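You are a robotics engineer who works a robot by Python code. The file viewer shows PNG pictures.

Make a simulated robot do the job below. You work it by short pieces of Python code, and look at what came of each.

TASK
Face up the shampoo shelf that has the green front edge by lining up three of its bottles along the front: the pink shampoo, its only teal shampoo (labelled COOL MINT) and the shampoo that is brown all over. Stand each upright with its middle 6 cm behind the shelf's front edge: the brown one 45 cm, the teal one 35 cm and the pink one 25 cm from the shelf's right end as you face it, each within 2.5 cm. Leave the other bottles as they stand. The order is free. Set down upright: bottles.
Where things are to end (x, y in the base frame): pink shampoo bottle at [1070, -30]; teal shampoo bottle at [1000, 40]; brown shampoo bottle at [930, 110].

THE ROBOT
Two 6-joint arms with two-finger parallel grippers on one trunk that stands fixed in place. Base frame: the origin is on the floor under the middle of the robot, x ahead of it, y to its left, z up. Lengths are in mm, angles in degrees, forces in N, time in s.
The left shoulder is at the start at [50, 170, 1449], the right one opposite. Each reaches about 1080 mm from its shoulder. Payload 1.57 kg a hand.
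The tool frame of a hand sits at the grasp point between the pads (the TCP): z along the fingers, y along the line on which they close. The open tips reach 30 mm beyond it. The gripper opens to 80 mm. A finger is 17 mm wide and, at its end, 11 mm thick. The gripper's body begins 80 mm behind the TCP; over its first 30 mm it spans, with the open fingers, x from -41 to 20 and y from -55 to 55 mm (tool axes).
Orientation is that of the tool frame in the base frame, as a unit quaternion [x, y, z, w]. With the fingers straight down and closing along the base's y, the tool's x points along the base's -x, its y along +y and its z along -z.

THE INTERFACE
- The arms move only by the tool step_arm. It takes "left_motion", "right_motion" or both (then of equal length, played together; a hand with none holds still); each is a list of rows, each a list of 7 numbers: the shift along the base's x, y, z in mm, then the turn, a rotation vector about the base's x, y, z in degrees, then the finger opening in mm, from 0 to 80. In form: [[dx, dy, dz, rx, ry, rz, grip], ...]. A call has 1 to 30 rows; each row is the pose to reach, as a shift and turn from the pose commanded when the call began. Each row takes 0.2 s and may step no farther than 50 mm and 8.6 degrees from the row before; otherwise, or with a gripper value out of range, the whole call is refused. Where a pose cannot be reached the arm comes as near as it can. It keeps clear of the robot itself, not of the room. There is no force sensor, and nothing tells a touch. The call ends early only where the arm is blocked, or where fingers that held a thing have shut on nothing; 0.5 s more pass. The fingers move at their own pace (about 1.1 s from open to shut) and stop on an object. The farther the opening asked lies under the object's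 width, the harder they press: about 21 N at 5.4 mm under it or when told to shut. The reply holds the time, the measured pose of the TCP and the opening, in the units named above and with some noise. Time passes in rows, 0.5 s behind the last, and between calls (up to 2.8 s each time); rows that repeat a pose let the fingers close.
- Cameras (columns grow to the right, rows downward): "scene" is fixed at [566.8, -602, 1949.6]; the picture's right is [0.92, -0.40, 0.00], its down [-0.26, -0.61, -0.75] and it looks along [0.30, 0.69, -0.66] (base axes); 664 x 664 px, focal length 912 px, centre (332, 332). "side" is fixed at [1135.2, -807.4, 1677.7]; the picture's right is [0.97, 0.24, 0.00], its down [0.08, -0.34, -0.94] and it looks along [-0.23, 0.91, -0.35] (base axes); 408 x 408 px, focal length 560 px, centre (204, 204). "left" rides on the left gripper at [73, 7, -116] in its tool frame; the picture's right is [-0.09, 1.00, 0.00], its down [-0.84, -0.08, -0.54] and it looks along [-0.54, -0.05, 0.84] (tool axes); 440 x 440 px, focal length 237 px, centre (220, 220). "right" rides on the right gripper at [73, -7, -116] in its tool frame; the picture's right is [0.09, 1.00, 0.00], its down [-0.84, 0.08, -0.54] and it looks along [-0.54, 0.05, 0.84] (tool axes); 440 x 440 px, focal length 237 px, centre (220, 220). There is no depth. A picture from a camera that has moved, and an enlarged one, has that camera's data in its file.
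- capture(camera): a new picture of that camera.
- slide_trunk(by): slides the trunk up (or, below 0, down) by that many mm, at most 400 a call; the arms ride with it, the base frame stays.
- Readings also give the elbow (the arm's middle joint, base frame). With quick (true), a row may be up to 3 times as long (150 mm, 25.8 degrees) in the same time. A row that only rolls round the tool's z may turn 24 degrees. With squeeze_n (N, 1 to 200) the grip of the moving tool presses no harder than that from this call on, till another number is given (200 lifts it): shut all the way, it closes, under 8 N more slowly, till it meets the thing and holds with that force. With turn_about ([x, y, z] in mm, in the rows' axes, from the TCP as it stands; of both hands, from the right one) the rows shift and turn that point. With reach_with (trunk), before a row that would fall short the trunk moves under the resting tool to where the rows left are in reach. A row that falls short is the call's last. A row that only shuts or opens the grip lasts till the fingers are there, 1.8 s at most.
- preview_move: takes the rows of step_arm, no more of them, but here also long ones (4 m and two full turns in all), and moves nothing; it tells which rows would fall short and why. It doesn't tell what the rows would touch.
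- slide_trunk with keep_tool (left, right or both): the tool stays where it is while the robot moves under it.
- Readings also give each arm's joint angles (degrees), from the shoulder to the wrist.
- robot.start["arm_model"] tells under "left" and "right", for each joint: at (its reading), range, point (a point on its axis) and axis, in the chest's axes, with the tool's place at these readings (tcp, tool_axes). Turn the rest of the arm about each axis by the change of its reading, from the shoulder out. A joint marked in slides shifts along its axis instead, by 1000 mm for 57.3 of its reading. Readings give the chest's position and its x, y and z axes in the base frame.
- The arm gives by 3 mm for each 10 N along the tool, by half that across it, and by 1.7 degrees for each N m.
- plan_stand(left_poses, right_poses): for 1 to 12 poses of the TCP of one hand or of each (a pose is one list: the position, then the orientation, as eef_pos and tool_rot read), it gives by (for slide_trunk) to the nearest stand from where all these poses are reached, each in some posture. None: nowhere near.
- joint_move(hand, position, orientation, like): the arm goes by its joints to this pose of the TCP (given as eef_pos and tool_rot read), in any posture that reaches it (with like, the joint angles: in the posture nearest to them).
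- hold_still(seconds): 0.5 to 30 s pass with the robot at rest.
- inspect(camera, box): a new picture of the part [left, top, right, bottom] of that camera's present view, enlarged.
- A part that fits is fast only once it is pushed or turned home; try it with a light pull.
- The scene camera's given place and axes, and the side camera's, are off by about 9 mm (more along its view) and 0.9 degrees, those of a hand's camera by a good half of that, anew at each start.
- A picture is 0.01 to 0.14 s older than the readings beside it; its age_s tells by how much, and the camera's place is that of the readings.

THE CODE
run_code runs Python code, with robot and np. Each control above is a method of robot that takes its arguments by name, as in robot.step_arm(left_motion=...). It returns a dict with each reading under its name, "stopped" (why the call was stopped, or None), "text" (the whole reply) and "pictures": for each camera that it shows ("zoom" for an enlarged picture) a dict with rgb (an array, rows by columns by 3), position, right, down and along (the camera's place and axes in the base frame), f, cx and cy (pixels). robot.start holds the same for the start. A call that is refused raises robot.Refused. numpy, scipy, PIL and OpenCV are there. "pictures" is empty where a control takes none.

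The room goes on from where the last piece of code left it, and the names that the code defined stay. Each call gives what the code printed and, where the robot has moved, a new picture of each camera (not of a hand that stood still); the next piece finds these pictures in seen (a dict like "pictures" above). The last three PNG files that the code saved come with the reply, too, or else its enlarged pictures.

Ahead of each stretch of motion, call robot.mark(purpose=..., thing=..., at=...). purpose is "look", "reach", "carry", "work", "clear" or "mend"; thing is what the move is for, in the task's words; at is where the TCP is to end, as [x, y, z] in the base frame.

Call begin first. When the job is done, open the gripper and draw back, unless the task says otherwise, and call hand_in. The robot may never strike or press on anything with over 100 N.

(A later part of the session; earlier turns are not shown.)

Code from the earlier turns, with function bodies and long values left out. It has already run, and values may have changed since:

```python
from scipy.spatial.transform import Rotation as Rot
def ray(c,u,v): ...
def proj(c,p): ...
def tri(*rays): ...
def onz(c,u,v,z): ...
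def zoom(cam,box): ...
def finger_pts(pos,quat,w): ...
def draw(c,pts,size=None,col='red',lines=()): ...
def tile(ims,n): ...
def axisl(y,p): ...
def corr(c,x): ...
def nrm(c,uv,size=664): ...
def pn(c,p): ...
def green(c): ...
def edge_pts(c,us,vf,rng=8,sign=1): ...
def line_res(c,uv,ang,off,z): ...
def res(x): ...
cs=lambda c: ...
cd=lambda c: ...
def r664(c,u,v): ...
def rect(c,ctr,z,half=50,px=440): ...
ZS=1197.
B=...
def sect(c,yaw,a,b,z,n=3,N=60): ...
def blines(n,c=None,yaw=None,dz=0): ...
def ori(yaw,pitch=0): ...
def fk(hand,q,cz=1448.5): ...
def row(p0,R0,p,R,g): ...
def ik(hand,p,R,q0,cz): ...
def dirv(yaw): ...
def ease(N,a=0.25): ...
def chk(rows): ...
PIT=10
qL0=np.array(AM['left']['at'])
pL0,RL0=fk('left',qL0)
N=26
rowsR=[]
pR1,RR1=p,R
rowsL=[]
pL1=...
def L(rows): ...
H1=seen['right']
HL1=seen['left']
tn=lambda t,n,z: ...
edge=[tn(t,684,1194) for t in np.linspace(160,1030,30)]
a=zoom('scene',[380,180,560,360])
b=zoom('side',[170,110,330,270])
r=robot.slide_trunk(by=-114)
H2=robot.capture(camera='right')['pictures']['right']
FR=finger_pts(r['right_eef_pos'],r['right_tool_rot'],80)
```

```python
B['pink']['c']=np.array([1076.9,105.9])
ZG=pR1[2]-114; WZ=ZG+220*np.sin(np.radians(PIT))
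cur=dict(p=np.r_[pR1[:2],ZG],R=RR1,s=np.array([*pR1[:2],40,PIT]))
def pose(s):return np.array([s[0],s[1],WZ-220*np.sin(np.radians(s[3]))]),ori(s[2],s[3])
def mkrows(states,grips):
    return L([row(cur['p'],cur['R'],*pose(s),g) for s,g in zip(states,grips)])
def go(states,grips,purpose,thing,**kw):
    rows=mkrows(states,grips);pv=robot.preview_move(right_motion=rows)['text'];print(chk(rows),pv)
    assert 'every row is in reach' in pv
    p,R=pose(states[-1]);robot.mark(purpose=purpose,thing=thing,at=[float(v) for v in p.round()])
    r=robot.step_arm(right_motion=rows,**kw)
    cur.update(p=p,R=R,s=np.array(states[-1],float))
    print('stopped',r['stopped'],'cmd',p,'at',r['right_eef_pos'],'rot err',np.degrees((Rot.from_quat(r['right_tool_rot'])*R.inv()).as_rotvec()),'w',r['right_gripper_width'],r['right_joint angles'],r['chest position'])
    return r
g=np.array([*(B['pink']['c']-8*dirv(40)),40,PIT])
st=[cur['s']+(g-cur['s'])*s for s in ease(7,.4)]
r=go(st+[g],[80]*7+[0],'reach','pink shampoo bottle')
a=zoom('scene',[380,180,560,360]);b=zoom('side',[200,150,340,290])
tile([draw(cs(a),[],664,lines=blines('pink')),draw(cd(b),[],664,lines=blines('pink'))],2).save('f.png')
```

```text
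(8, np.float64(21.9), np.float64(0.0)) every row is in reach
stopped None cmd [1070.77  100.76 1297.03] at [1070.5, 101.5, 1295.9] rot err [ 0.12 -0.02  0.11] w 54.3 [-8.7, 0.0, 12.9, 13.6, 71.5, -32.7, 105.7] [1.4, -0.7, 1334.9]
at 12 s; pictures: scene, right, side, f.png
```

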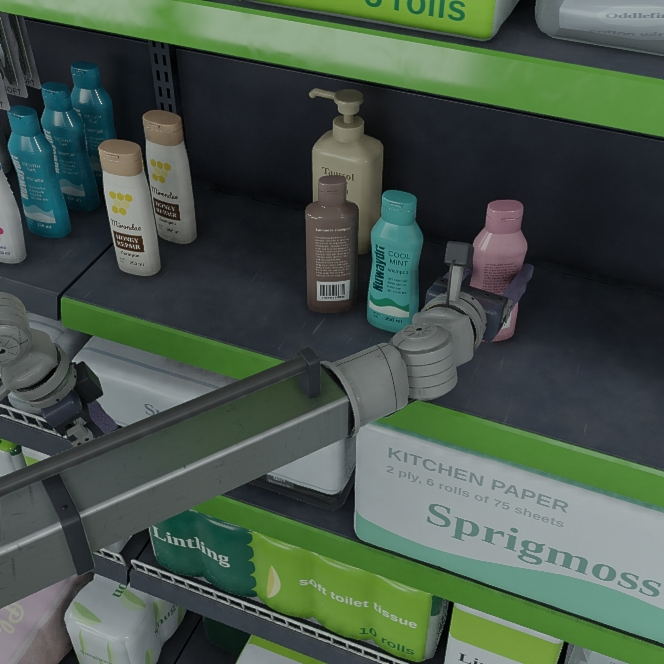

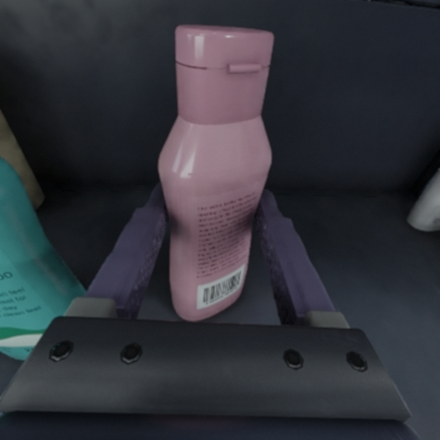

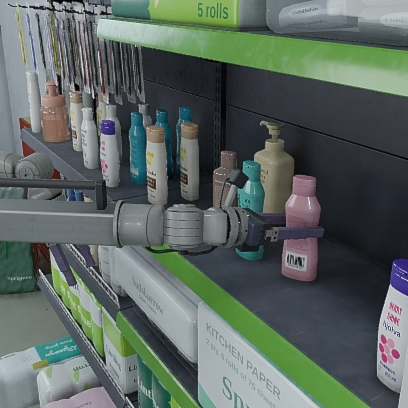

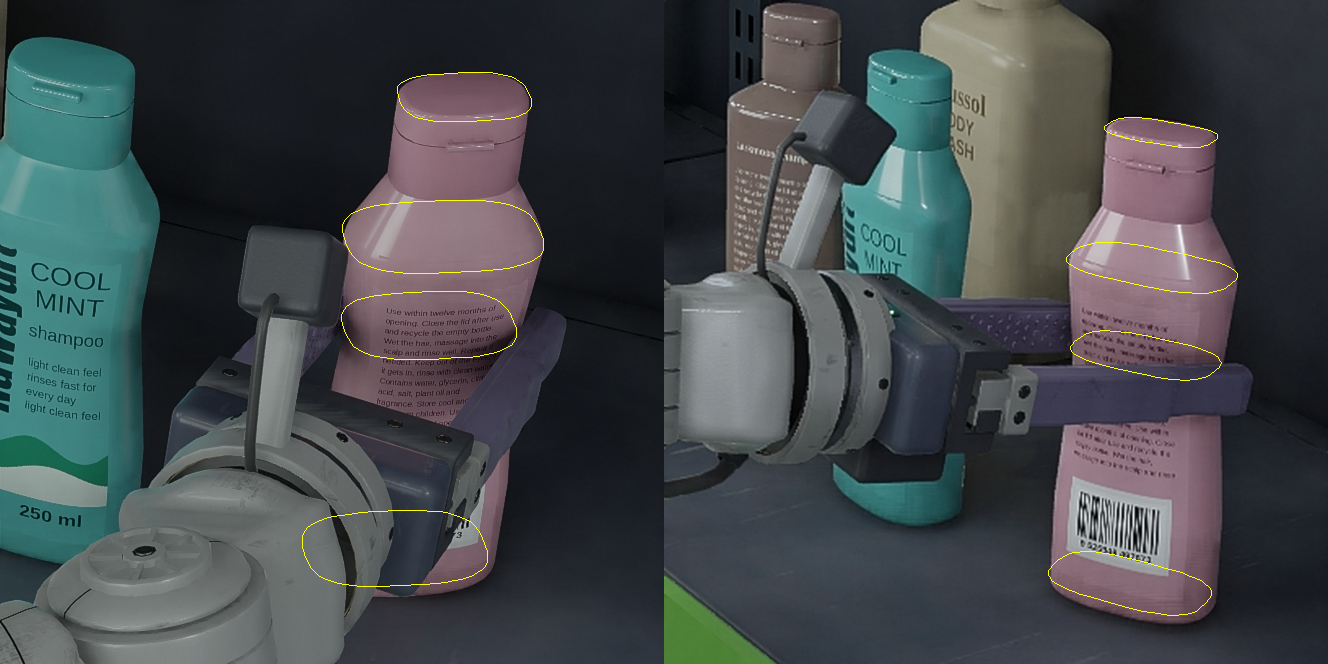

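```python
G={'pink':np.array([1073,-27.]),'teal':np.array([1002.5,43.]),'brown':np.array([932,113.5])}
def sm(x):x=np.clip(x,0,1);return x*x*(3-2*x)
def carry(s0,s1,N=15,lift=5,ctrl=None):
    out=[]
    for i in range(1,N+1):
        u=sm((i-1.5)/(N-4.0))
        s=s0+(s1-s0)*u
        if ctrl is not None:s[:2]=(1-u)**2*s0[:2]+2*u*(1-u)*np.array(ctrl)+u*u*s1[:2]
        s[3]-=lift*sm(i/3.5)*sm((N-i)/5.5)
        out.append(s)
    return out
Hg=seen['right']
g=np.array([*(G['pink']-8*dirv(15)),15,PIT+0.1])
st=carry(cur['s'],g)
q=np.array(r['right_joint angles'])
for s in st:
    q,dz=ik('right',*pose(s),q,1334.5);print(s,q,round(dz,1))
r=go(st,[0]*len(st),'carry','pink shampoo bottle')
a=zoom('scene',[400,240,600,440]);b=zoom('side',[230,180,370,320])
tile([draw(cs(a),[],664,lines=blines('pink',G['pink'],45)),draw(cd(b),[],664,lines=blines('pink',G['pink'],45))],2).save('f.png')
```

```text
[1070.77  100.76   40.      9.01] [ -8.73   0.    13.31  13.31  73.02 -32.42 104.45] -0.0
[1070.74   99.98   39.85    6.97] [ -8.67   0.    13.27  13.27  76.72 -31.87 101.33] 0.0
[1070.49   94.17   38.73    5.28] [ -8.51   0.    13.16  13.16  79.6  -30.64  98.98] 0.0
[1070.05   83.69   36.71    5.01] [ -8.27   0.    12.99  12.99  79.57 -28.85  99.16] 0.0
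[1069.46   69.69   34.02    5.02] [ -7.96   0.    12.79  12.79  78.69 -26.51 100.15] 0.0
[1068.76   53.35   30.87    5.04] [ -7.61   0.    12.56  12.56  77.43 -23.77 101.54] 0.0
[1068.02   35.84   27.5     5.05] [ -7.24   0.    12.34  12.34  75.69 -20.85 103.41] 0.0
[1067.28   18.33   24.13    5.06] [ -6.89   0.    12.13  12.13  73.36 -17.94 105.87] -0.0
[1066.59    2.     20.98    5.08] [ -6.57   0.    11.97  11.97  70.36 -15.26 109.  ] -0.0
[1066.    -12.     18.29    5.2 ] [ -6.31   0.    11.84  11.84  66.32 -13.05 113.13] -0.0
[1065.55  -22.49   16.27    6.01] [ -6.11   0.    11.76  11.76  59.17 -11.78 120.29] -0.0
[1065.31  -28.29   15.15    7.26] [ -6.01   0.    11.73  11.73  51.28 -11.65 128.14] -0.0
[1065.27  -29.07   15.      8.6 ] [ -6.     0.    11.74  11.74  45.98 -12.42 133.35] -0.0
[1065.27  -29.07   15.      9.66] [ -6.01   0.    11.76  11.76  42.55 -13.17 136.69] -0.0
[1065.27  -29.07   15.     10.1 ] [ -6.01   0.    11.77  11.77  41.26 -13.49 137.95] -0.0
(15, np.float64(17.5), np.float64(3.4)) every row is in reach
stopped None cmd [1065.27  -29.07 1296.66] at [1064.4, -28.2, 1297.0] rot err [ 0.23 -0.33 -0.01] w 54.3 [-6.1, 0.0, 11.4, 12.1, 41.7, -13.1, 137.7] [1.8, -0.6, 1334.9]
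at 16 s; pictures: scene, right, side, f.png
```

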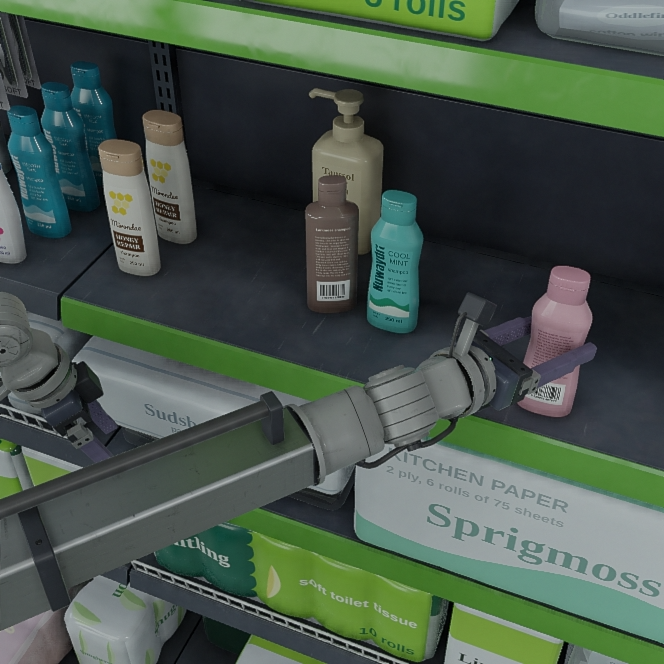

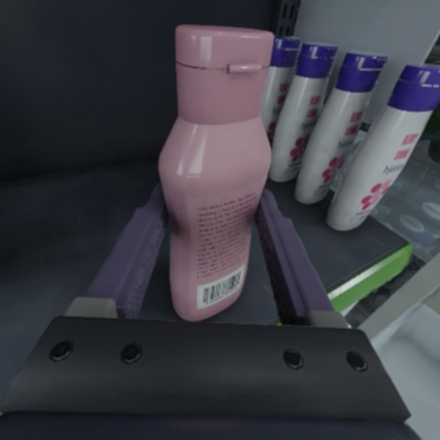

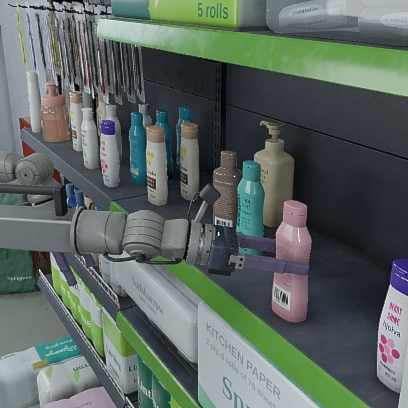

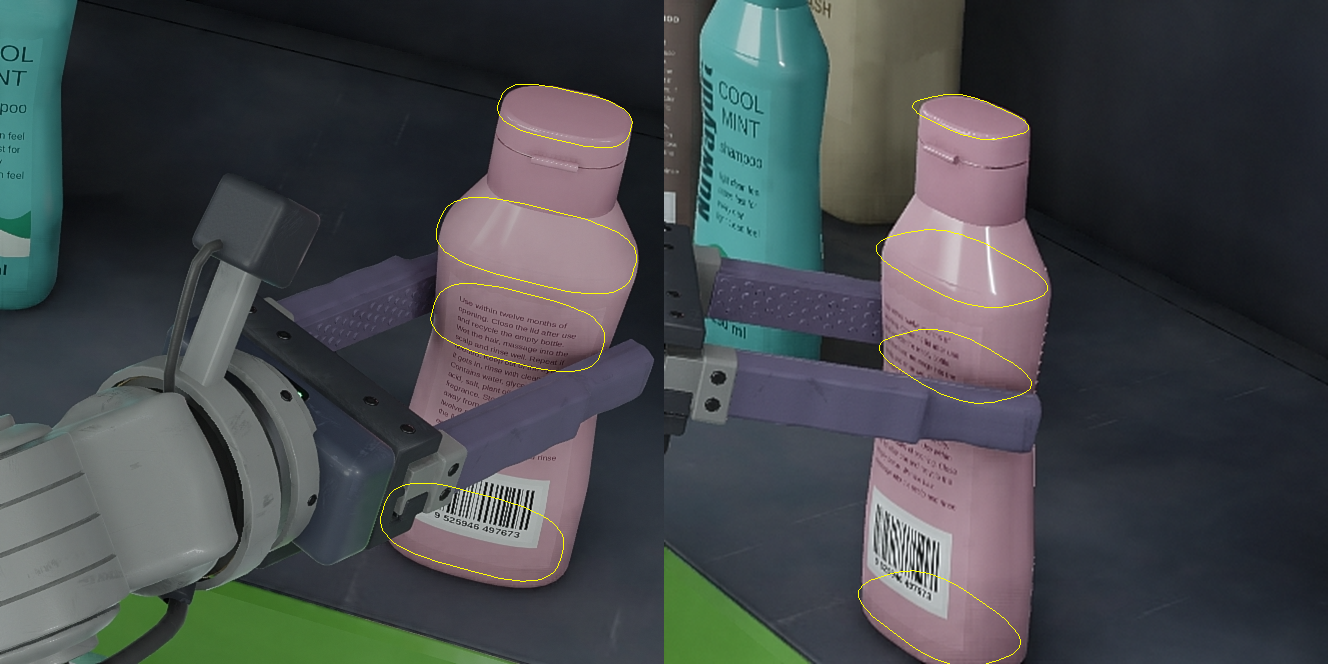

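```python
pc=onz(seen['right'],410,243,ZS);print('right end',pc,'t',(pc[0]-pc[1])/2**.5,'n',(pc[0]+pc[1])/2**.5)
B['pink'].update(c=G['pink']+[1,0],yaw=45.)
def clear(s,w,n):
    P=sect(B[n]['c'],B[n]['yaw'],*( (32,19.5) if n=='brown' else (28.5,18.5)),0,N=120)[:,:2]-s[:2]
    a=P@dirv(s[2]);l=abs(P@dirv(s[2]+90));best=1e9
    for a0,a1,l0,l1 in [(0,31,w/2,w/2+11),(-62,0,w/2,w/2+15),(-82,-62,w/2,w/2+18),(-112,-78,0,55),(-270,-112,0,48)]:
        best=min(best,np.hypot(np.maximum(0,np.maximum(a0-a,a-a1)),np.maximum(0,np.maximum(l0-l,l-l1))).min())
    return round(best,1)
for yaw in (45,50,55,60,65,70):
    for w in (72,80):
        s=np.array([*(B['teal']['c']-8*dirv(yaw)),yaw,PIT]);s2=np.array([*(G['teal']-8*dirv(yaw)),yaw,PIT])
        print(yaw,w,'brown',clear(s,w,'brown'),'teal',clear(s,w,'teal'),'| at goal, pink',clear(s2,w,'pink'),np.hypot(*(s2[:2]-216.7*dirv(yaw)-[50,-170])).round())
```

```text
right end [1212.4 -230.9 1197. ] t 1020.5681375422466 n 694.0306964620958
45 72 brown 4.9 teal 7.5 | at goal, pink 21.1 795.0
45 80 brown 0.9 teal 11.5 | at goal, pink 17.2 795.0
50 72 brown 3.9 teal 7.4 | at goal, pink 20.1 809.0
50 80 brown 0.0 teal 11.4 | at goal, pink 16.1 809.0
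55 72 brown 2.4 teal 7.2 | at goal, pink 18.9 824.0
55 80 brown 0.0 teal 11.2 | at goal, pink 14.9 824.0
60 72 brown 0.6 teal 7.2 | at goal, pink 17.1 840.0
60 80 brown 0.0 teal 11.2 | at goal, pink 13.1 840.0
65 72 brown 0.4 teal 7.2 | at goal, pink 14.6 858.0
65 80 brown 0.0 teal 11.2 | at goal, pink 10.6 858.0
70 72 brown 1.9 teal 7.4 | at goal, pink 11.5 876.0
70 80 brown 0.3 teal 11.4 | at goal, pink 7.5 876.0
at 16 s; pictures: none, as the robot has not moved
```

```python
def transfer(s0,s1,back=45,k0=65,k1=45,N=17):
    # straight back, then a curve that ends along the next approach line
    a=s0[:2]-back*dirv(s0[2]);c0=a-k0*dirv(s0[2]);c1=s1[:2]-k1*dirv(s1[2])
    pts=[[*(s0[:2]-d*dirv(s0[2])),s0[2],s0[3]] for d in np.linspace(0,back,20,endpoint=False)]
    for u in np.linspace(0,1,100):
        pts.append([*((1-u)**3*a+3*u*(1-u)**2*c0+3*u*u*(1-u)*c1+u**3*s1[:2]),*(s0[2:]+(s1[2:]-s0[2:])*sm(u/.9))])
    pts=np.array(pts);l=np.r_[0,np.cumsum(np.linalg.norm(np.diff(pts[:,:2],axis=0),axis=1))]
    return [np.array([np.interp(e*l[-1],l,pts[:,j]) for j in range(4)]) for e in ease(N,.25)]
g=np.array([*(B['teal']['c']-70*dirv(45)),45,PIT])
st=transfer(cur['s'],g)
cl=np.array([[clear(s,70,n) for n in B] for s in st]);print(np.c_[st,cl])
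assert cl.min()>5.5 and cl[4:].min()>12
go([cur['s']],[70],'clear','pink shampoo bottle')
r=go(st,[70]*len(st),'reach','teal shampoo bottle')
def handcam(r):
    # the hand camera placed from the commanded pose, free of the readings' noise
    c=dict(robot.capture(camera='right')['pictures']['right']);R=cur['R'].as_matrix()
    c['position']=cur['p']+R@np.array([73,-7,-116.])
    al=np.array([-0.5395,0.0491,0.8406]);ri=np.array([0.0911,0.9959,0]);c['along']=R@al;c['right']=R@ri;c['down']=R@np.cross(al,ri)
    return c
H3=handcam(r);FR=finger_pts(cur['p'],cur['R'].as_quat(),r['right_gripper_width'])
FG=FR+np.r_[60*dirv(45),0]
draw(H3,list(FR)+list(FG),1100,lines=blines('brown')+blines('teal')).save('h.png')
a=zoom('scene',[270,170,450,350]);b=zoom('side',[170,140,330,330])
tile([draw(cs(a),FR,664),draw(cd(b),FR,560)],2).save('f.png')
```

```text
[[1062.95  -29.69   15.     10.1   208.    136.2     6.4 ]
 [1056.    -31.56   15.     10.1   208.8   136.2     6.4 ]
 [1044.4   -34.66   15.     10.1   210.3   136.2     6.8 ]
 [1028.17  -39.01   15.     10.1   212.2   136.3    10.3 ]
 [1008.1   -41.92   15.56   10.1   209.8   136.3    24.1 ]
 [ 988.73  -35.96   18.03   10.09  199.8   126.3    36.5 ]
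 [ 972.09  -24.22   21.52   10.08  184.2   112.1    40.5 ]
 [ 958.03   -9.46   25.4    10.07  165.3    97.9    44.8 ]
 [ 946.08    7.07   29.38   10.05  146.3    85.1    51.7 ]
 [ 935.96   24.78   33.3    10.04  127.5    74.6    63.5 ]
 [ 927.61   43.39   37.05   10.03  109.2    66.6    78.7 ]
 [ 921.2    62.76   40.47   10.02   91.2    59.6    95.7 ]
 [ 917.31   82.77   43.32   10.01   73.1    51.1   113.1 ]
 [ 917.06   99.55   44.81   10.     57.5    42.4   123.3 ]
 [ 919.82  111.19   45.     10.     45.7    34.8   128.5 ]
 [ 923.41  117.41   45.     10.     38.7    29.3   130.1 ]
 [ 925.    119.2    45.     10.     36.6    27.2   130.2 ]]
(1, np.float64(0.0), np.float64(0.0)) every row is in reach
stopped None cmd [1065.27  -29.07 1296.66] at [1063.9, -28.7, 1296.9] rot err [ 0.19 -0.26 -0.34] w 70.3 [-6.0, 0.0, 11.4, 12.1, 41.3, -13.2, 138.0] [1.4, -0.6, 1334.9]
(17, np.float64(20.4), np.float64(4.0)) every row is in reach
stopped None cmd [ 925.    119.2  1297.03] at [925.8, 119.5, 1297.2] rot err [-0.    0.01 -0.17] w 70.3 [-10.8, 0.0, 9.3, 9.9, 72.8, -35.2, 104.2] [1.3, -0.5, 1334.9]
at 20 s; pictures: scene, right, side, h.png, f.png
```

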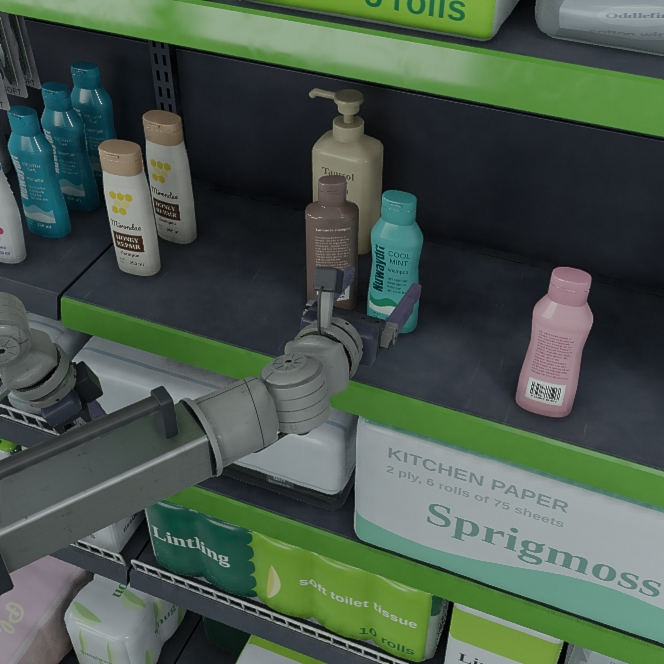

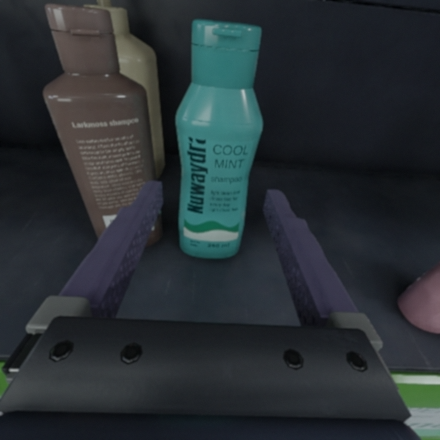

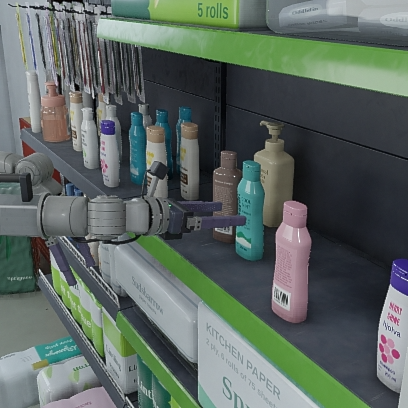

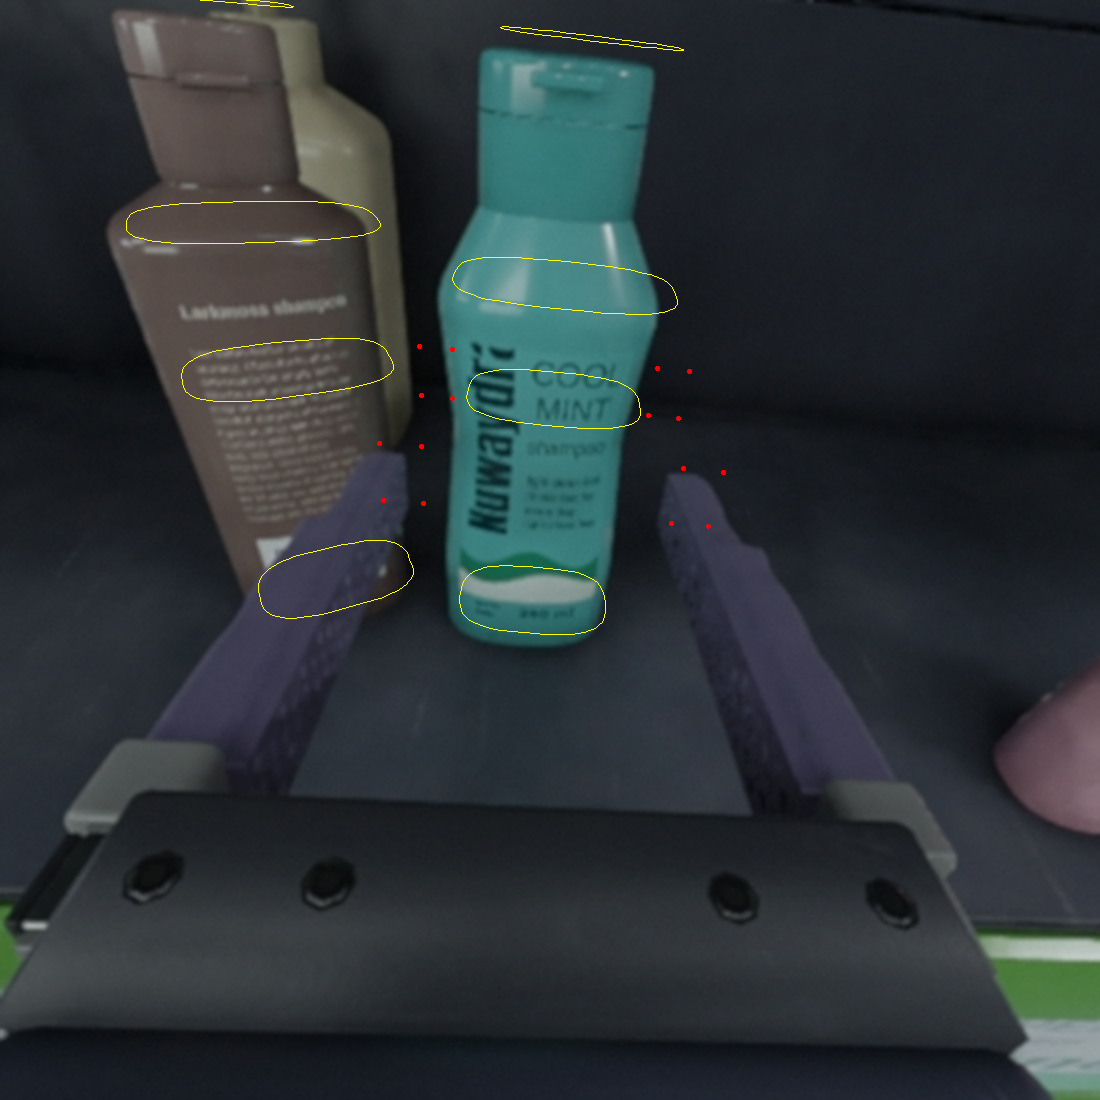

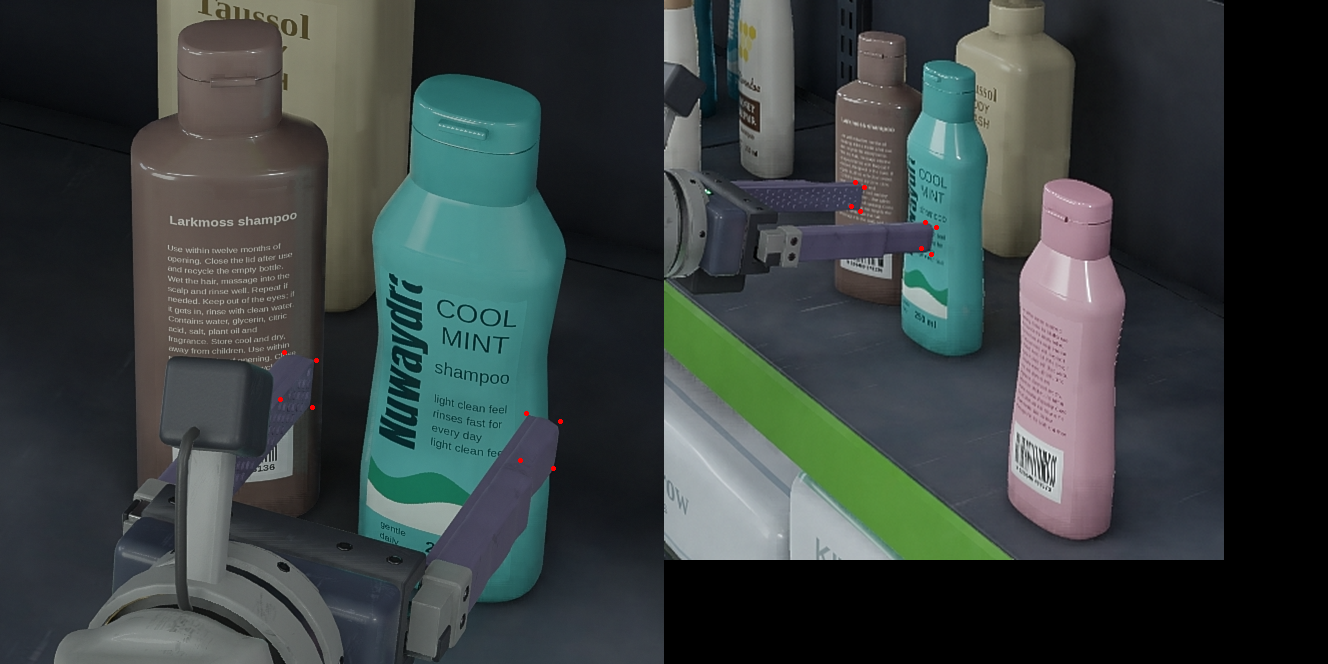

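```python
B['teal']['c']=B['teal']['c']+0.8*dirv(135)
g=np.array([*(B['teal']['c']-9*dirv(45)),45,PIT])
st=[cur['s']+(g-cur['s'])*s for s in ease(6,.4)]
r=go(st+[g],[70]*6+[0],'reach','teal shampoo bottle')
a=zoom('scene',[270,170,450,350]);b=zoom('side',[180,140,310,270])
tile([draw(cs(a),[],664,lines=blines('teal')+blines('brown')),draw(cd(b),[],664,lines=blines('teal'))],2).save('f.png')
```

```text
(7, np.float64(16.6), np.float64(0.0)) every row is in reach
stopped None cmd [ 967.57  162.9  1297.03] at [967.4, 163.4, 1295.7] rot err [ 0.21 -0.08 -0.18] w 57.6 [-13.3, 0.0, 10.7, 11.3, 71.8, -32.9, 105.5] [1.7, -0.4, 1334.9]
at 23 s; pictures: scene, right, side, f.png
```

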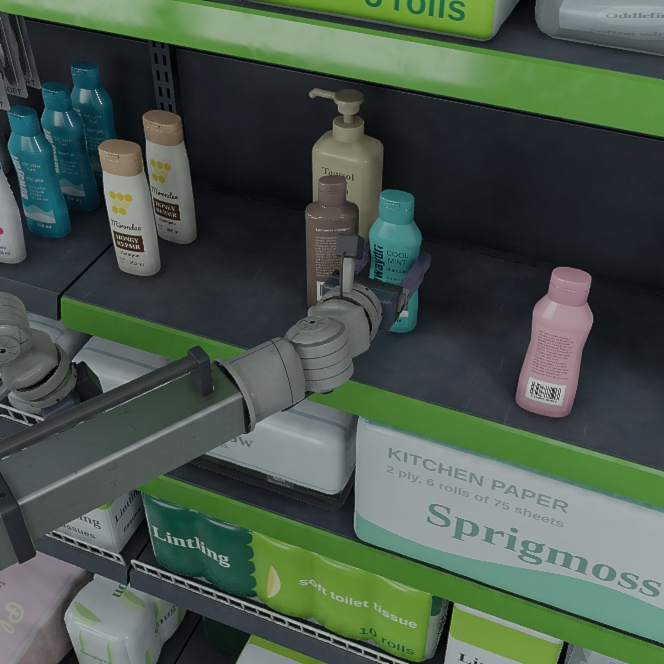

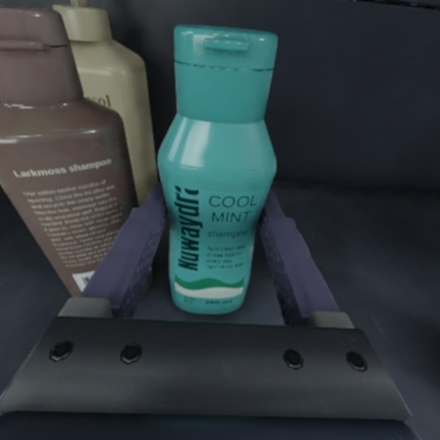

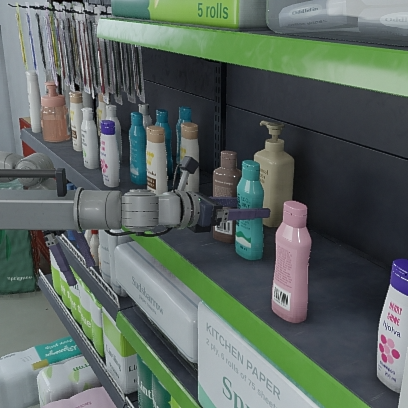

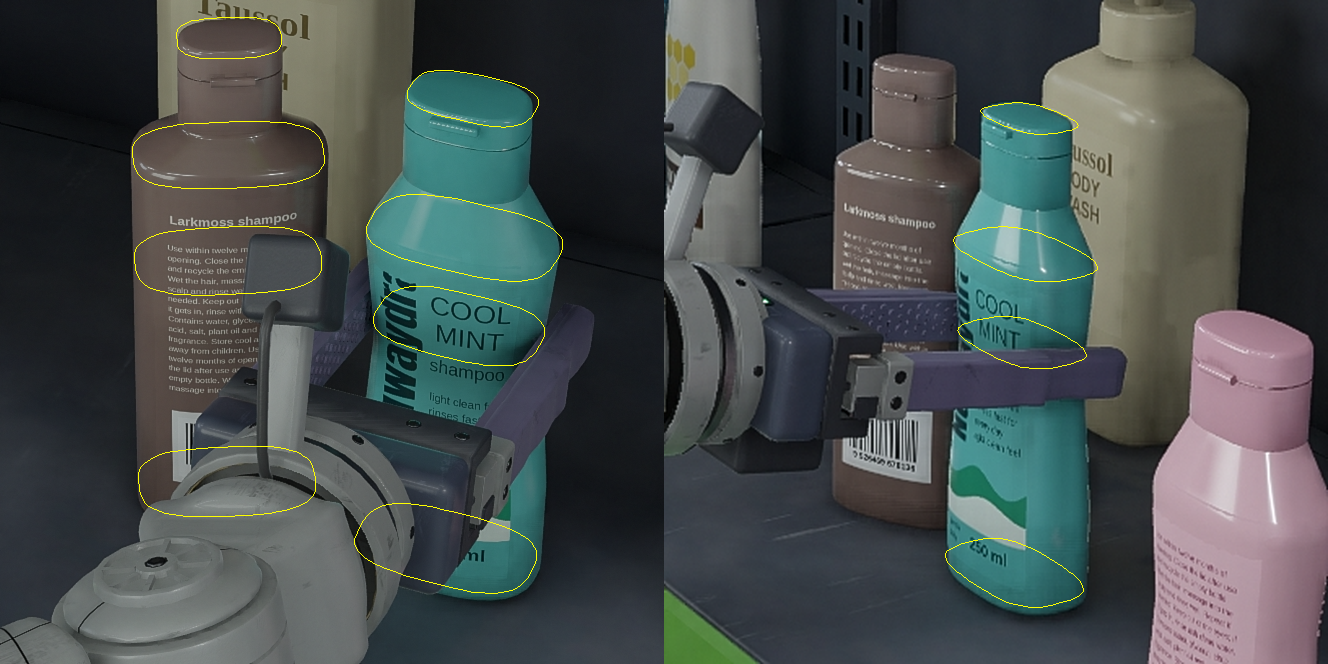

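```python
g=np.array([*(G['teal']-9*dirv(45)),45,PIT+0.05])
st=carry(cur['s'],g)
cl=np.array([[clear(s,58,n) for n in ('brown','pink')] for s in st]);print(cl.min(0));assert cl.min()>9
r=go(st,[0]*len(st),'carry','teal shampoo bottle')
a=zoom('scene',[370,220,600,450]);b=zoom('side',[190,170,340,320])
tile([draw(cs(a),[],664,lines=blines('teal',G['teal'],45)+blines('pink')),draw(cd(b),[],664,lines=blines('teal',G['teal'],45))],2).save('f.png')
```

```text
[11.1 28.2]
(15, np.float64(17.5), np.float64(2.0)) every row is in reach
stopped None cmd [ 996.14   36.64 1296.84] at [997.5, 37.5, 1296.1] rot err [ 0.21 -0.23 -0.13] w 57.6 [-3.9, 0.0, 11.0, 11.6, 75.4, -42.0, 101.0] [1.8, -0.6, 1334.9]
at 26 s; pictures: scene, right, side, f.png
```

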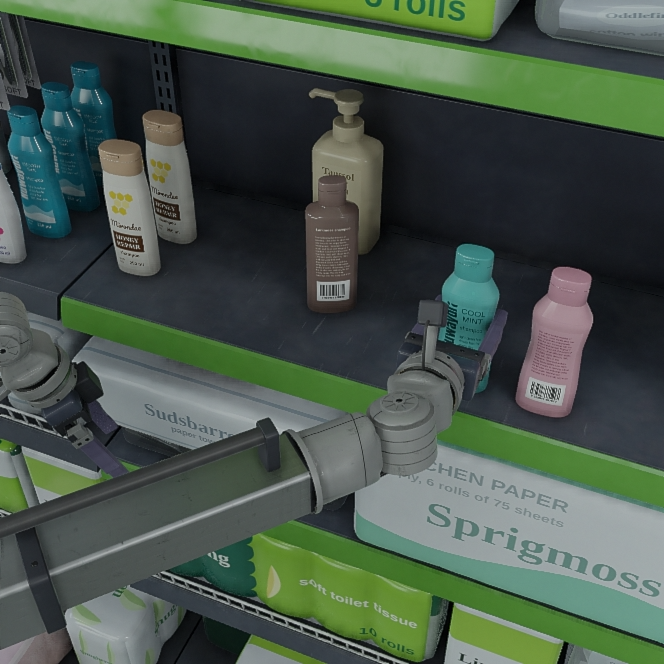

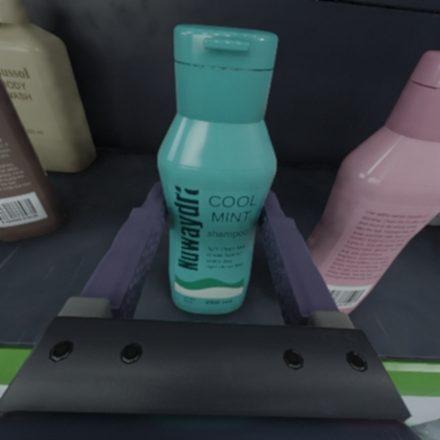

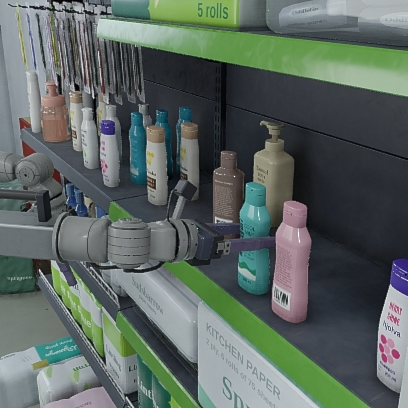

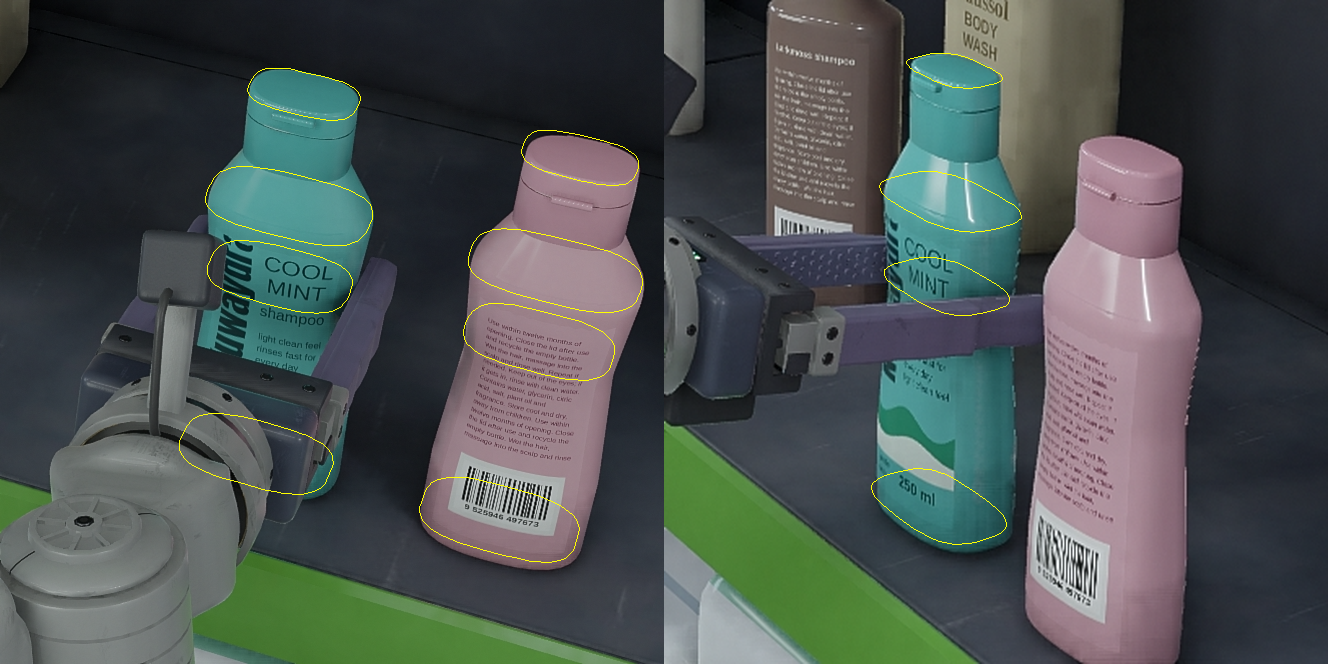

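```python
B['teal'].update(c=G['teal'].copy(),yaw=45.)
B['brown']['c']=np.array([918.5,231.])+0.8*dirv(161)
g=np.array([*(B['brown']['c']-70*dirv(70)),70,PIT])
st=transfer(cur['s'],g,back=48,k0=70,k1=60,N=18)
cl=np.array([[clear(s,80,n) for n in B] for s in st]);print(np.c_[st,cl])
assert cl.min()>9
go([cur['s']],[80],'clear','teal shampoo bottle')
r=go(st,[80]*len(st),'reach','brown shampoo bottle')
H4=handcam(r);FR=finger_pts(cur['p'],cur['R'].as_quat(),r['right_gripper_width'])
draw(H4,list(FR),1100,lines=blines('brown')).save('h.png')
```

```text
[[994.61  35.11  45.    10.05 123.2   11.5   17.9 ]
 [990.05  30.55  45.    10.05 126.1   11.5   20.1 ]
 [982.44  22.94  45.    10.05 131.4   11.5   20.6 ]
 [971.79  12.29  45.    10.05 139.7   13.1   22.  ]
 [957.85  -1.15  45.08  10.05 151.5   23.9   31.6 ]
 [939.86  -6.6   47.01  10.05 157.3   32.3   49.  ]
 [923.59   3.26  50.9   10.04 150.8   30.4   65.8 ]
 [912.55  19.11  54.73  10.03 139.7   22.8   81.5 ]
 [904.51  36.71  58.21  10.02 127.3   15.7   97.9 ]
 [898.42  55.09  61.34  10.02 114.3   18.5  110.2 ]
 [893.83  73.9   64.12  10.01 100.7   31.5  122.3 ]
 [890.57  92.99  66.5   10.01  86.5   38.8  131.8 ]
 [888.68 112.26  68.4   10.    71.4   47.6  136.9 ]
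 [888.34 131.62  69.66  10.    56.    54.2  142.6 ]
 [889.49 146.64  70.    10.    43.6   55.3  146.9 ]
 [891.38 157.23  70.    10.    34.6   56.9  150.1 ]
 [893.1  163.45  70.    10.    29.2   57.4  151.5 ]
 [893.8  165.48  70.    10.    27.4   57.4  151.6 ]]
(1, np.float64(0.0), np.float64(0.0)) every row is in reach
stopped None cmd [ 996.14   36.64 1296.84] at [996.8, 37.7, 1295.0] rot err [ 0.19 -0.14  0.05] w 80.1 [-3.9, 0.0, 11.0, 11.6, 75.2, -42.0, 101.2] [1.4, -0.7, 1334.9]
(18, np.float64(19.4), np.float64(3.9)) every row is in reach
stopped None cmd [ 893.8   165.48 1297.03] at [893.6, 164.0, 1296.3] rot err [0.07 0.15 0.05] w 80.1 [-9.7, 0.0, 10.6, 11.2, 78.7, -61.0, 95.7] [1.4, -0.5, 1334.9]
at 31 s; pictures: scene, right, side, h.png
```

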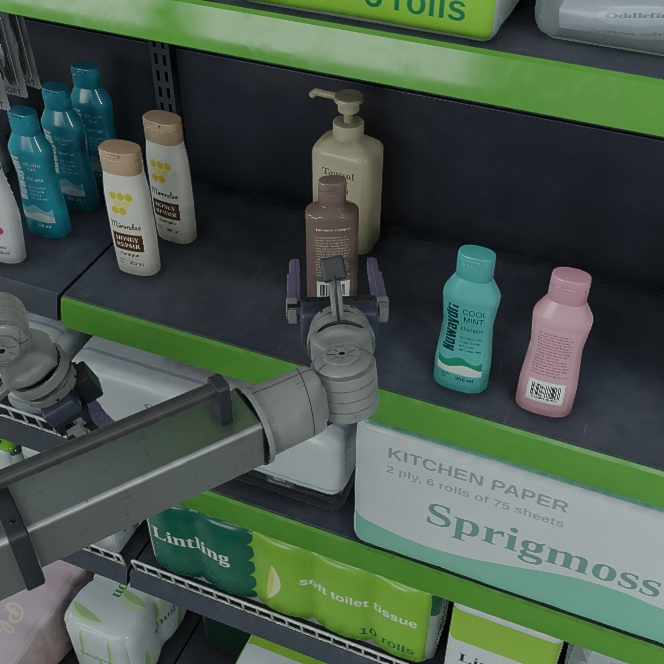

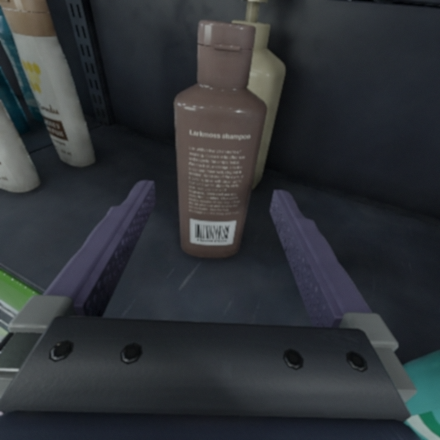

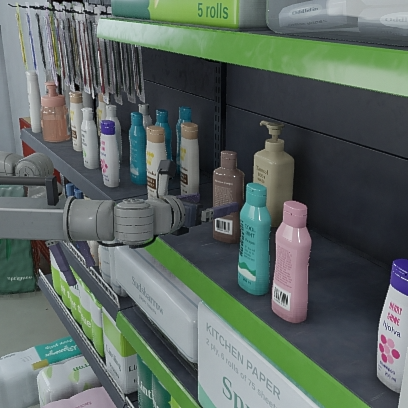

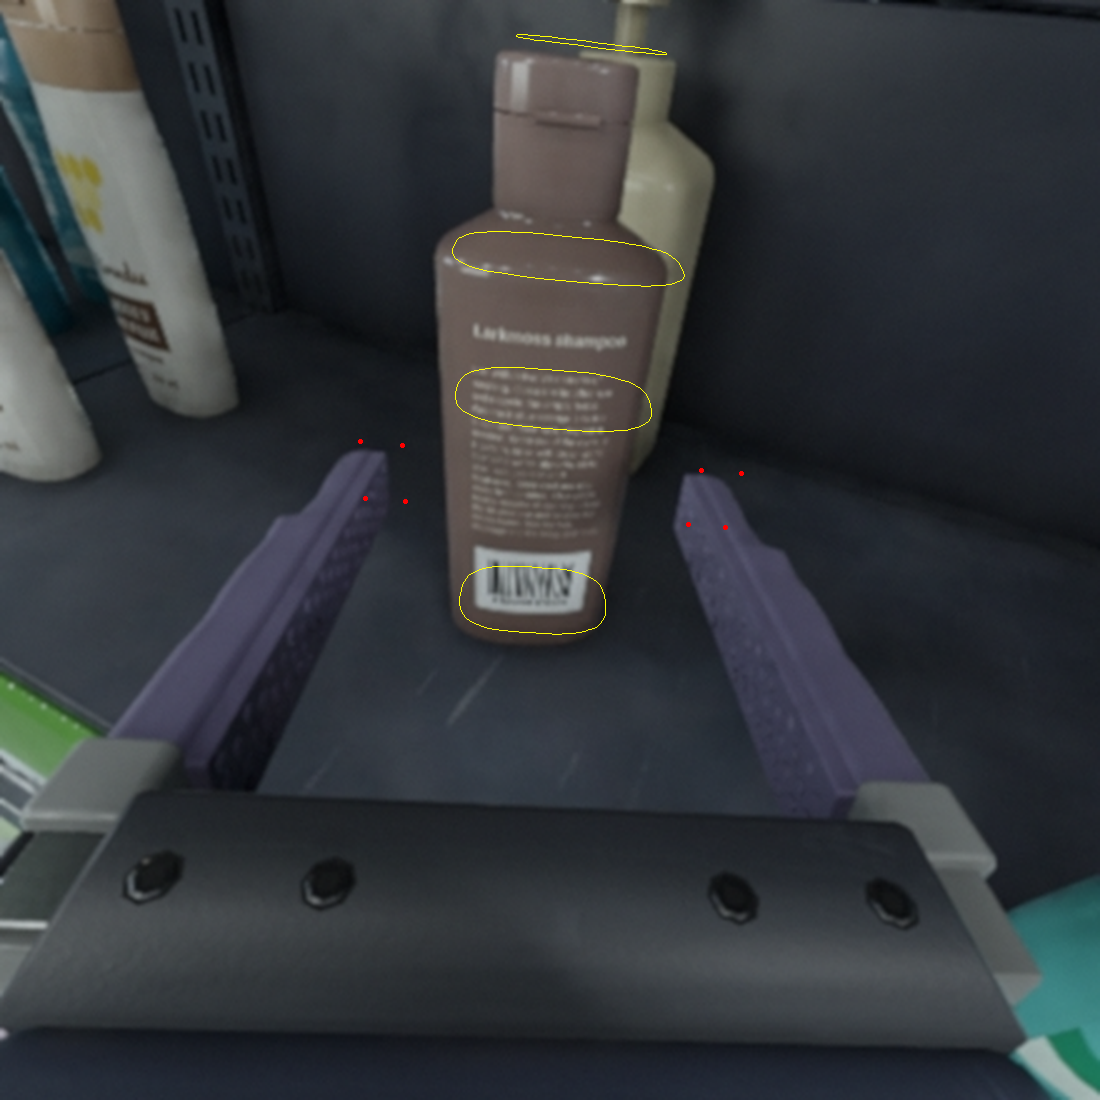

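```python
g=np.array([*(B['brown']['c']-7*dirv(70)),70,PIT])
st=[cur['s']+(g-cur['s'])*s for s in ease(6,.4)]
print([clear(g,80,n) for n in B])
r=go(st+[g],[80]*6+[0],'reach','brown shampoo bottle')
a=zoom('scene',[250,160,430,340]);b=zoom('side',[165,135,285,255])
tile([draw(cs(a),[],664,lines=blines('brown')),draw(cd(b),[],664,lines=blines('brown'))],2).save('f.png')
```

```text
[np.float64(8.0), np.float64(64.9), np.float64(158.5)]
(7, np.float64(17.2), np.float64(0.0)) every row is in reach
stopped None cmd [ 915.35  224.68 1297.03] at [917.4, 224.7, 1296.5] rot err [0.29 0.11 0.05] w 63.9 [-13.4, 0.0, 11.6, 12.1, 78.4, -57.3, 96.5] [1.3, -0.3, 1334.9]
at 34 s; pictures: scene, right, side, f.png
```

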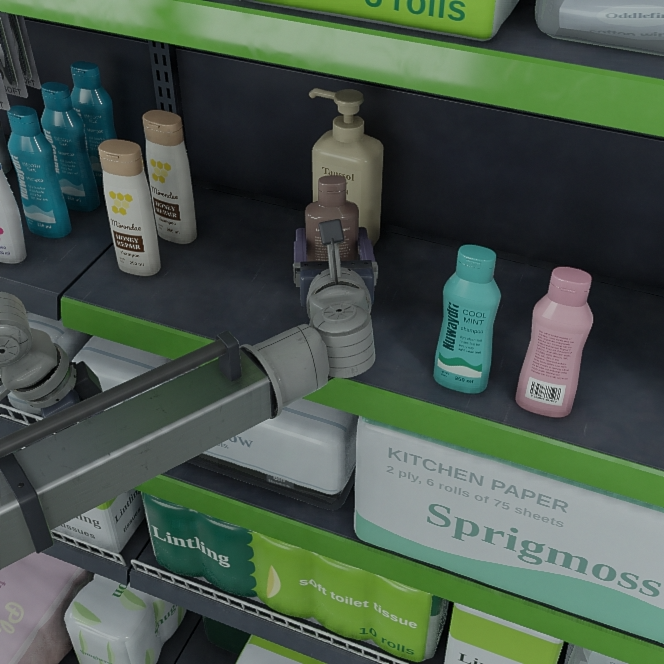

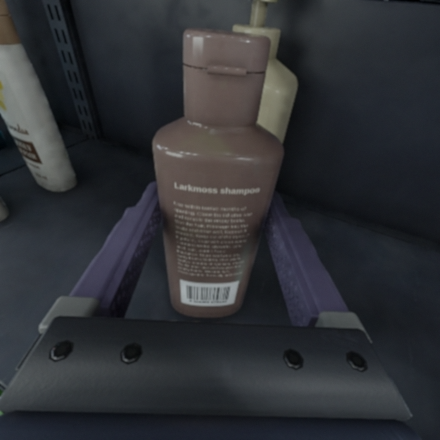

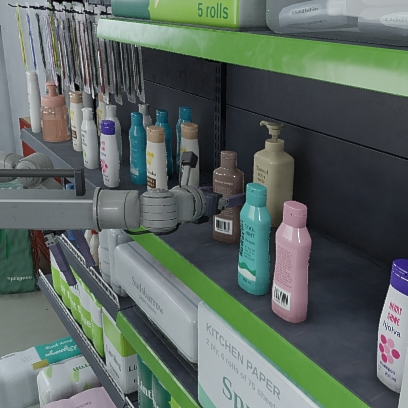

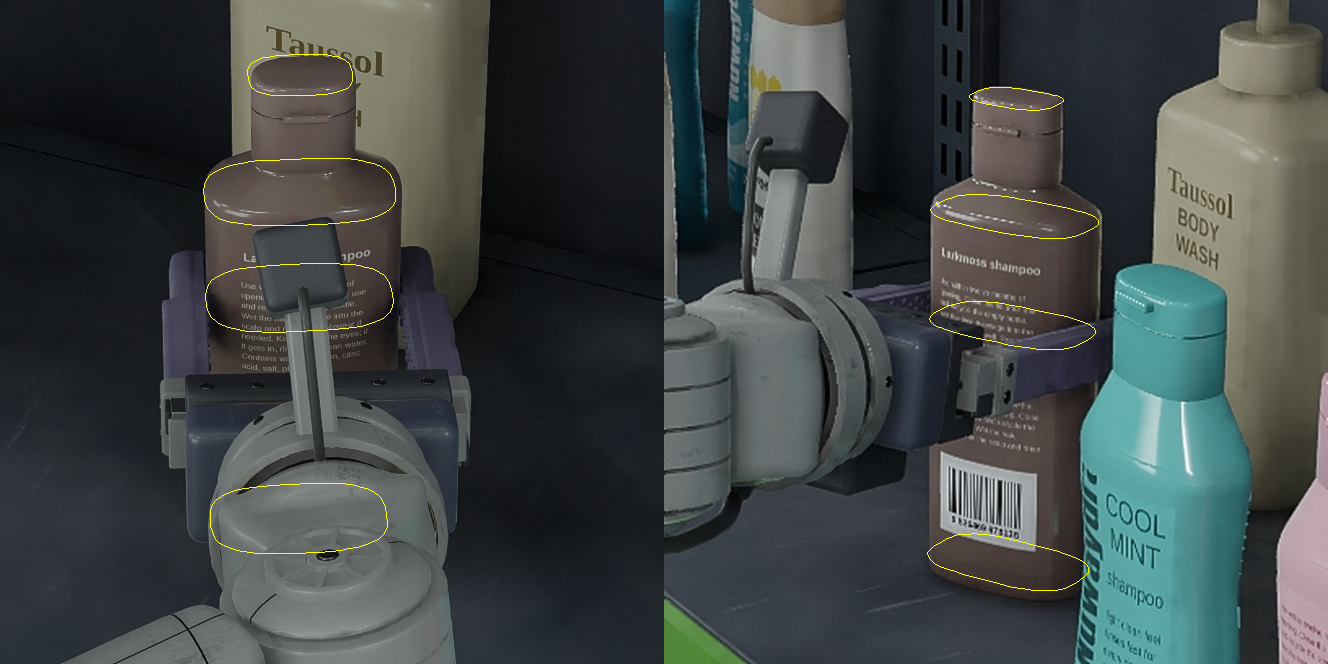

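```python
g=np.array([*(G['brown']-7*dirv(44)),44,PIT+0.05])
st=carry(cur['s'],g)
cl=np.array([[clear(s,64,n) for n in ('teal','pink')] for s in st]);print(cl.min(0));assert cl.min()>15
r=go(st,[0]*len(st),'carry','brown shampoo bottle')
a=zoom('scene',[280,200,500,420]);b=zoom('side',[160,155,300,295])
tile([draw(cs(a),[],664,lines=blines('brown',G['brown'],45)+blines('teal')),draw(cd(b),[],664,lines=blines('brown',G['brown'],45))],2).save('f.png')
```

```text
[ 24.7 124.6]
(15, np.float64(15.7), np.float64(3.5)) every row is in reach
stopped None cmd [ 926.96  108.64 1296.84] at [927.0, 107.5, 1295.5] rot err [ 0.22 -0.25 -0.08] w 63.9 [-10.0, 0.0, 9.2, 9.7, 73.1, -35.1, 104.0] [1.5, -0.5, 1334.9]
at 37 s; pictures: scene, right, side, f.png
```

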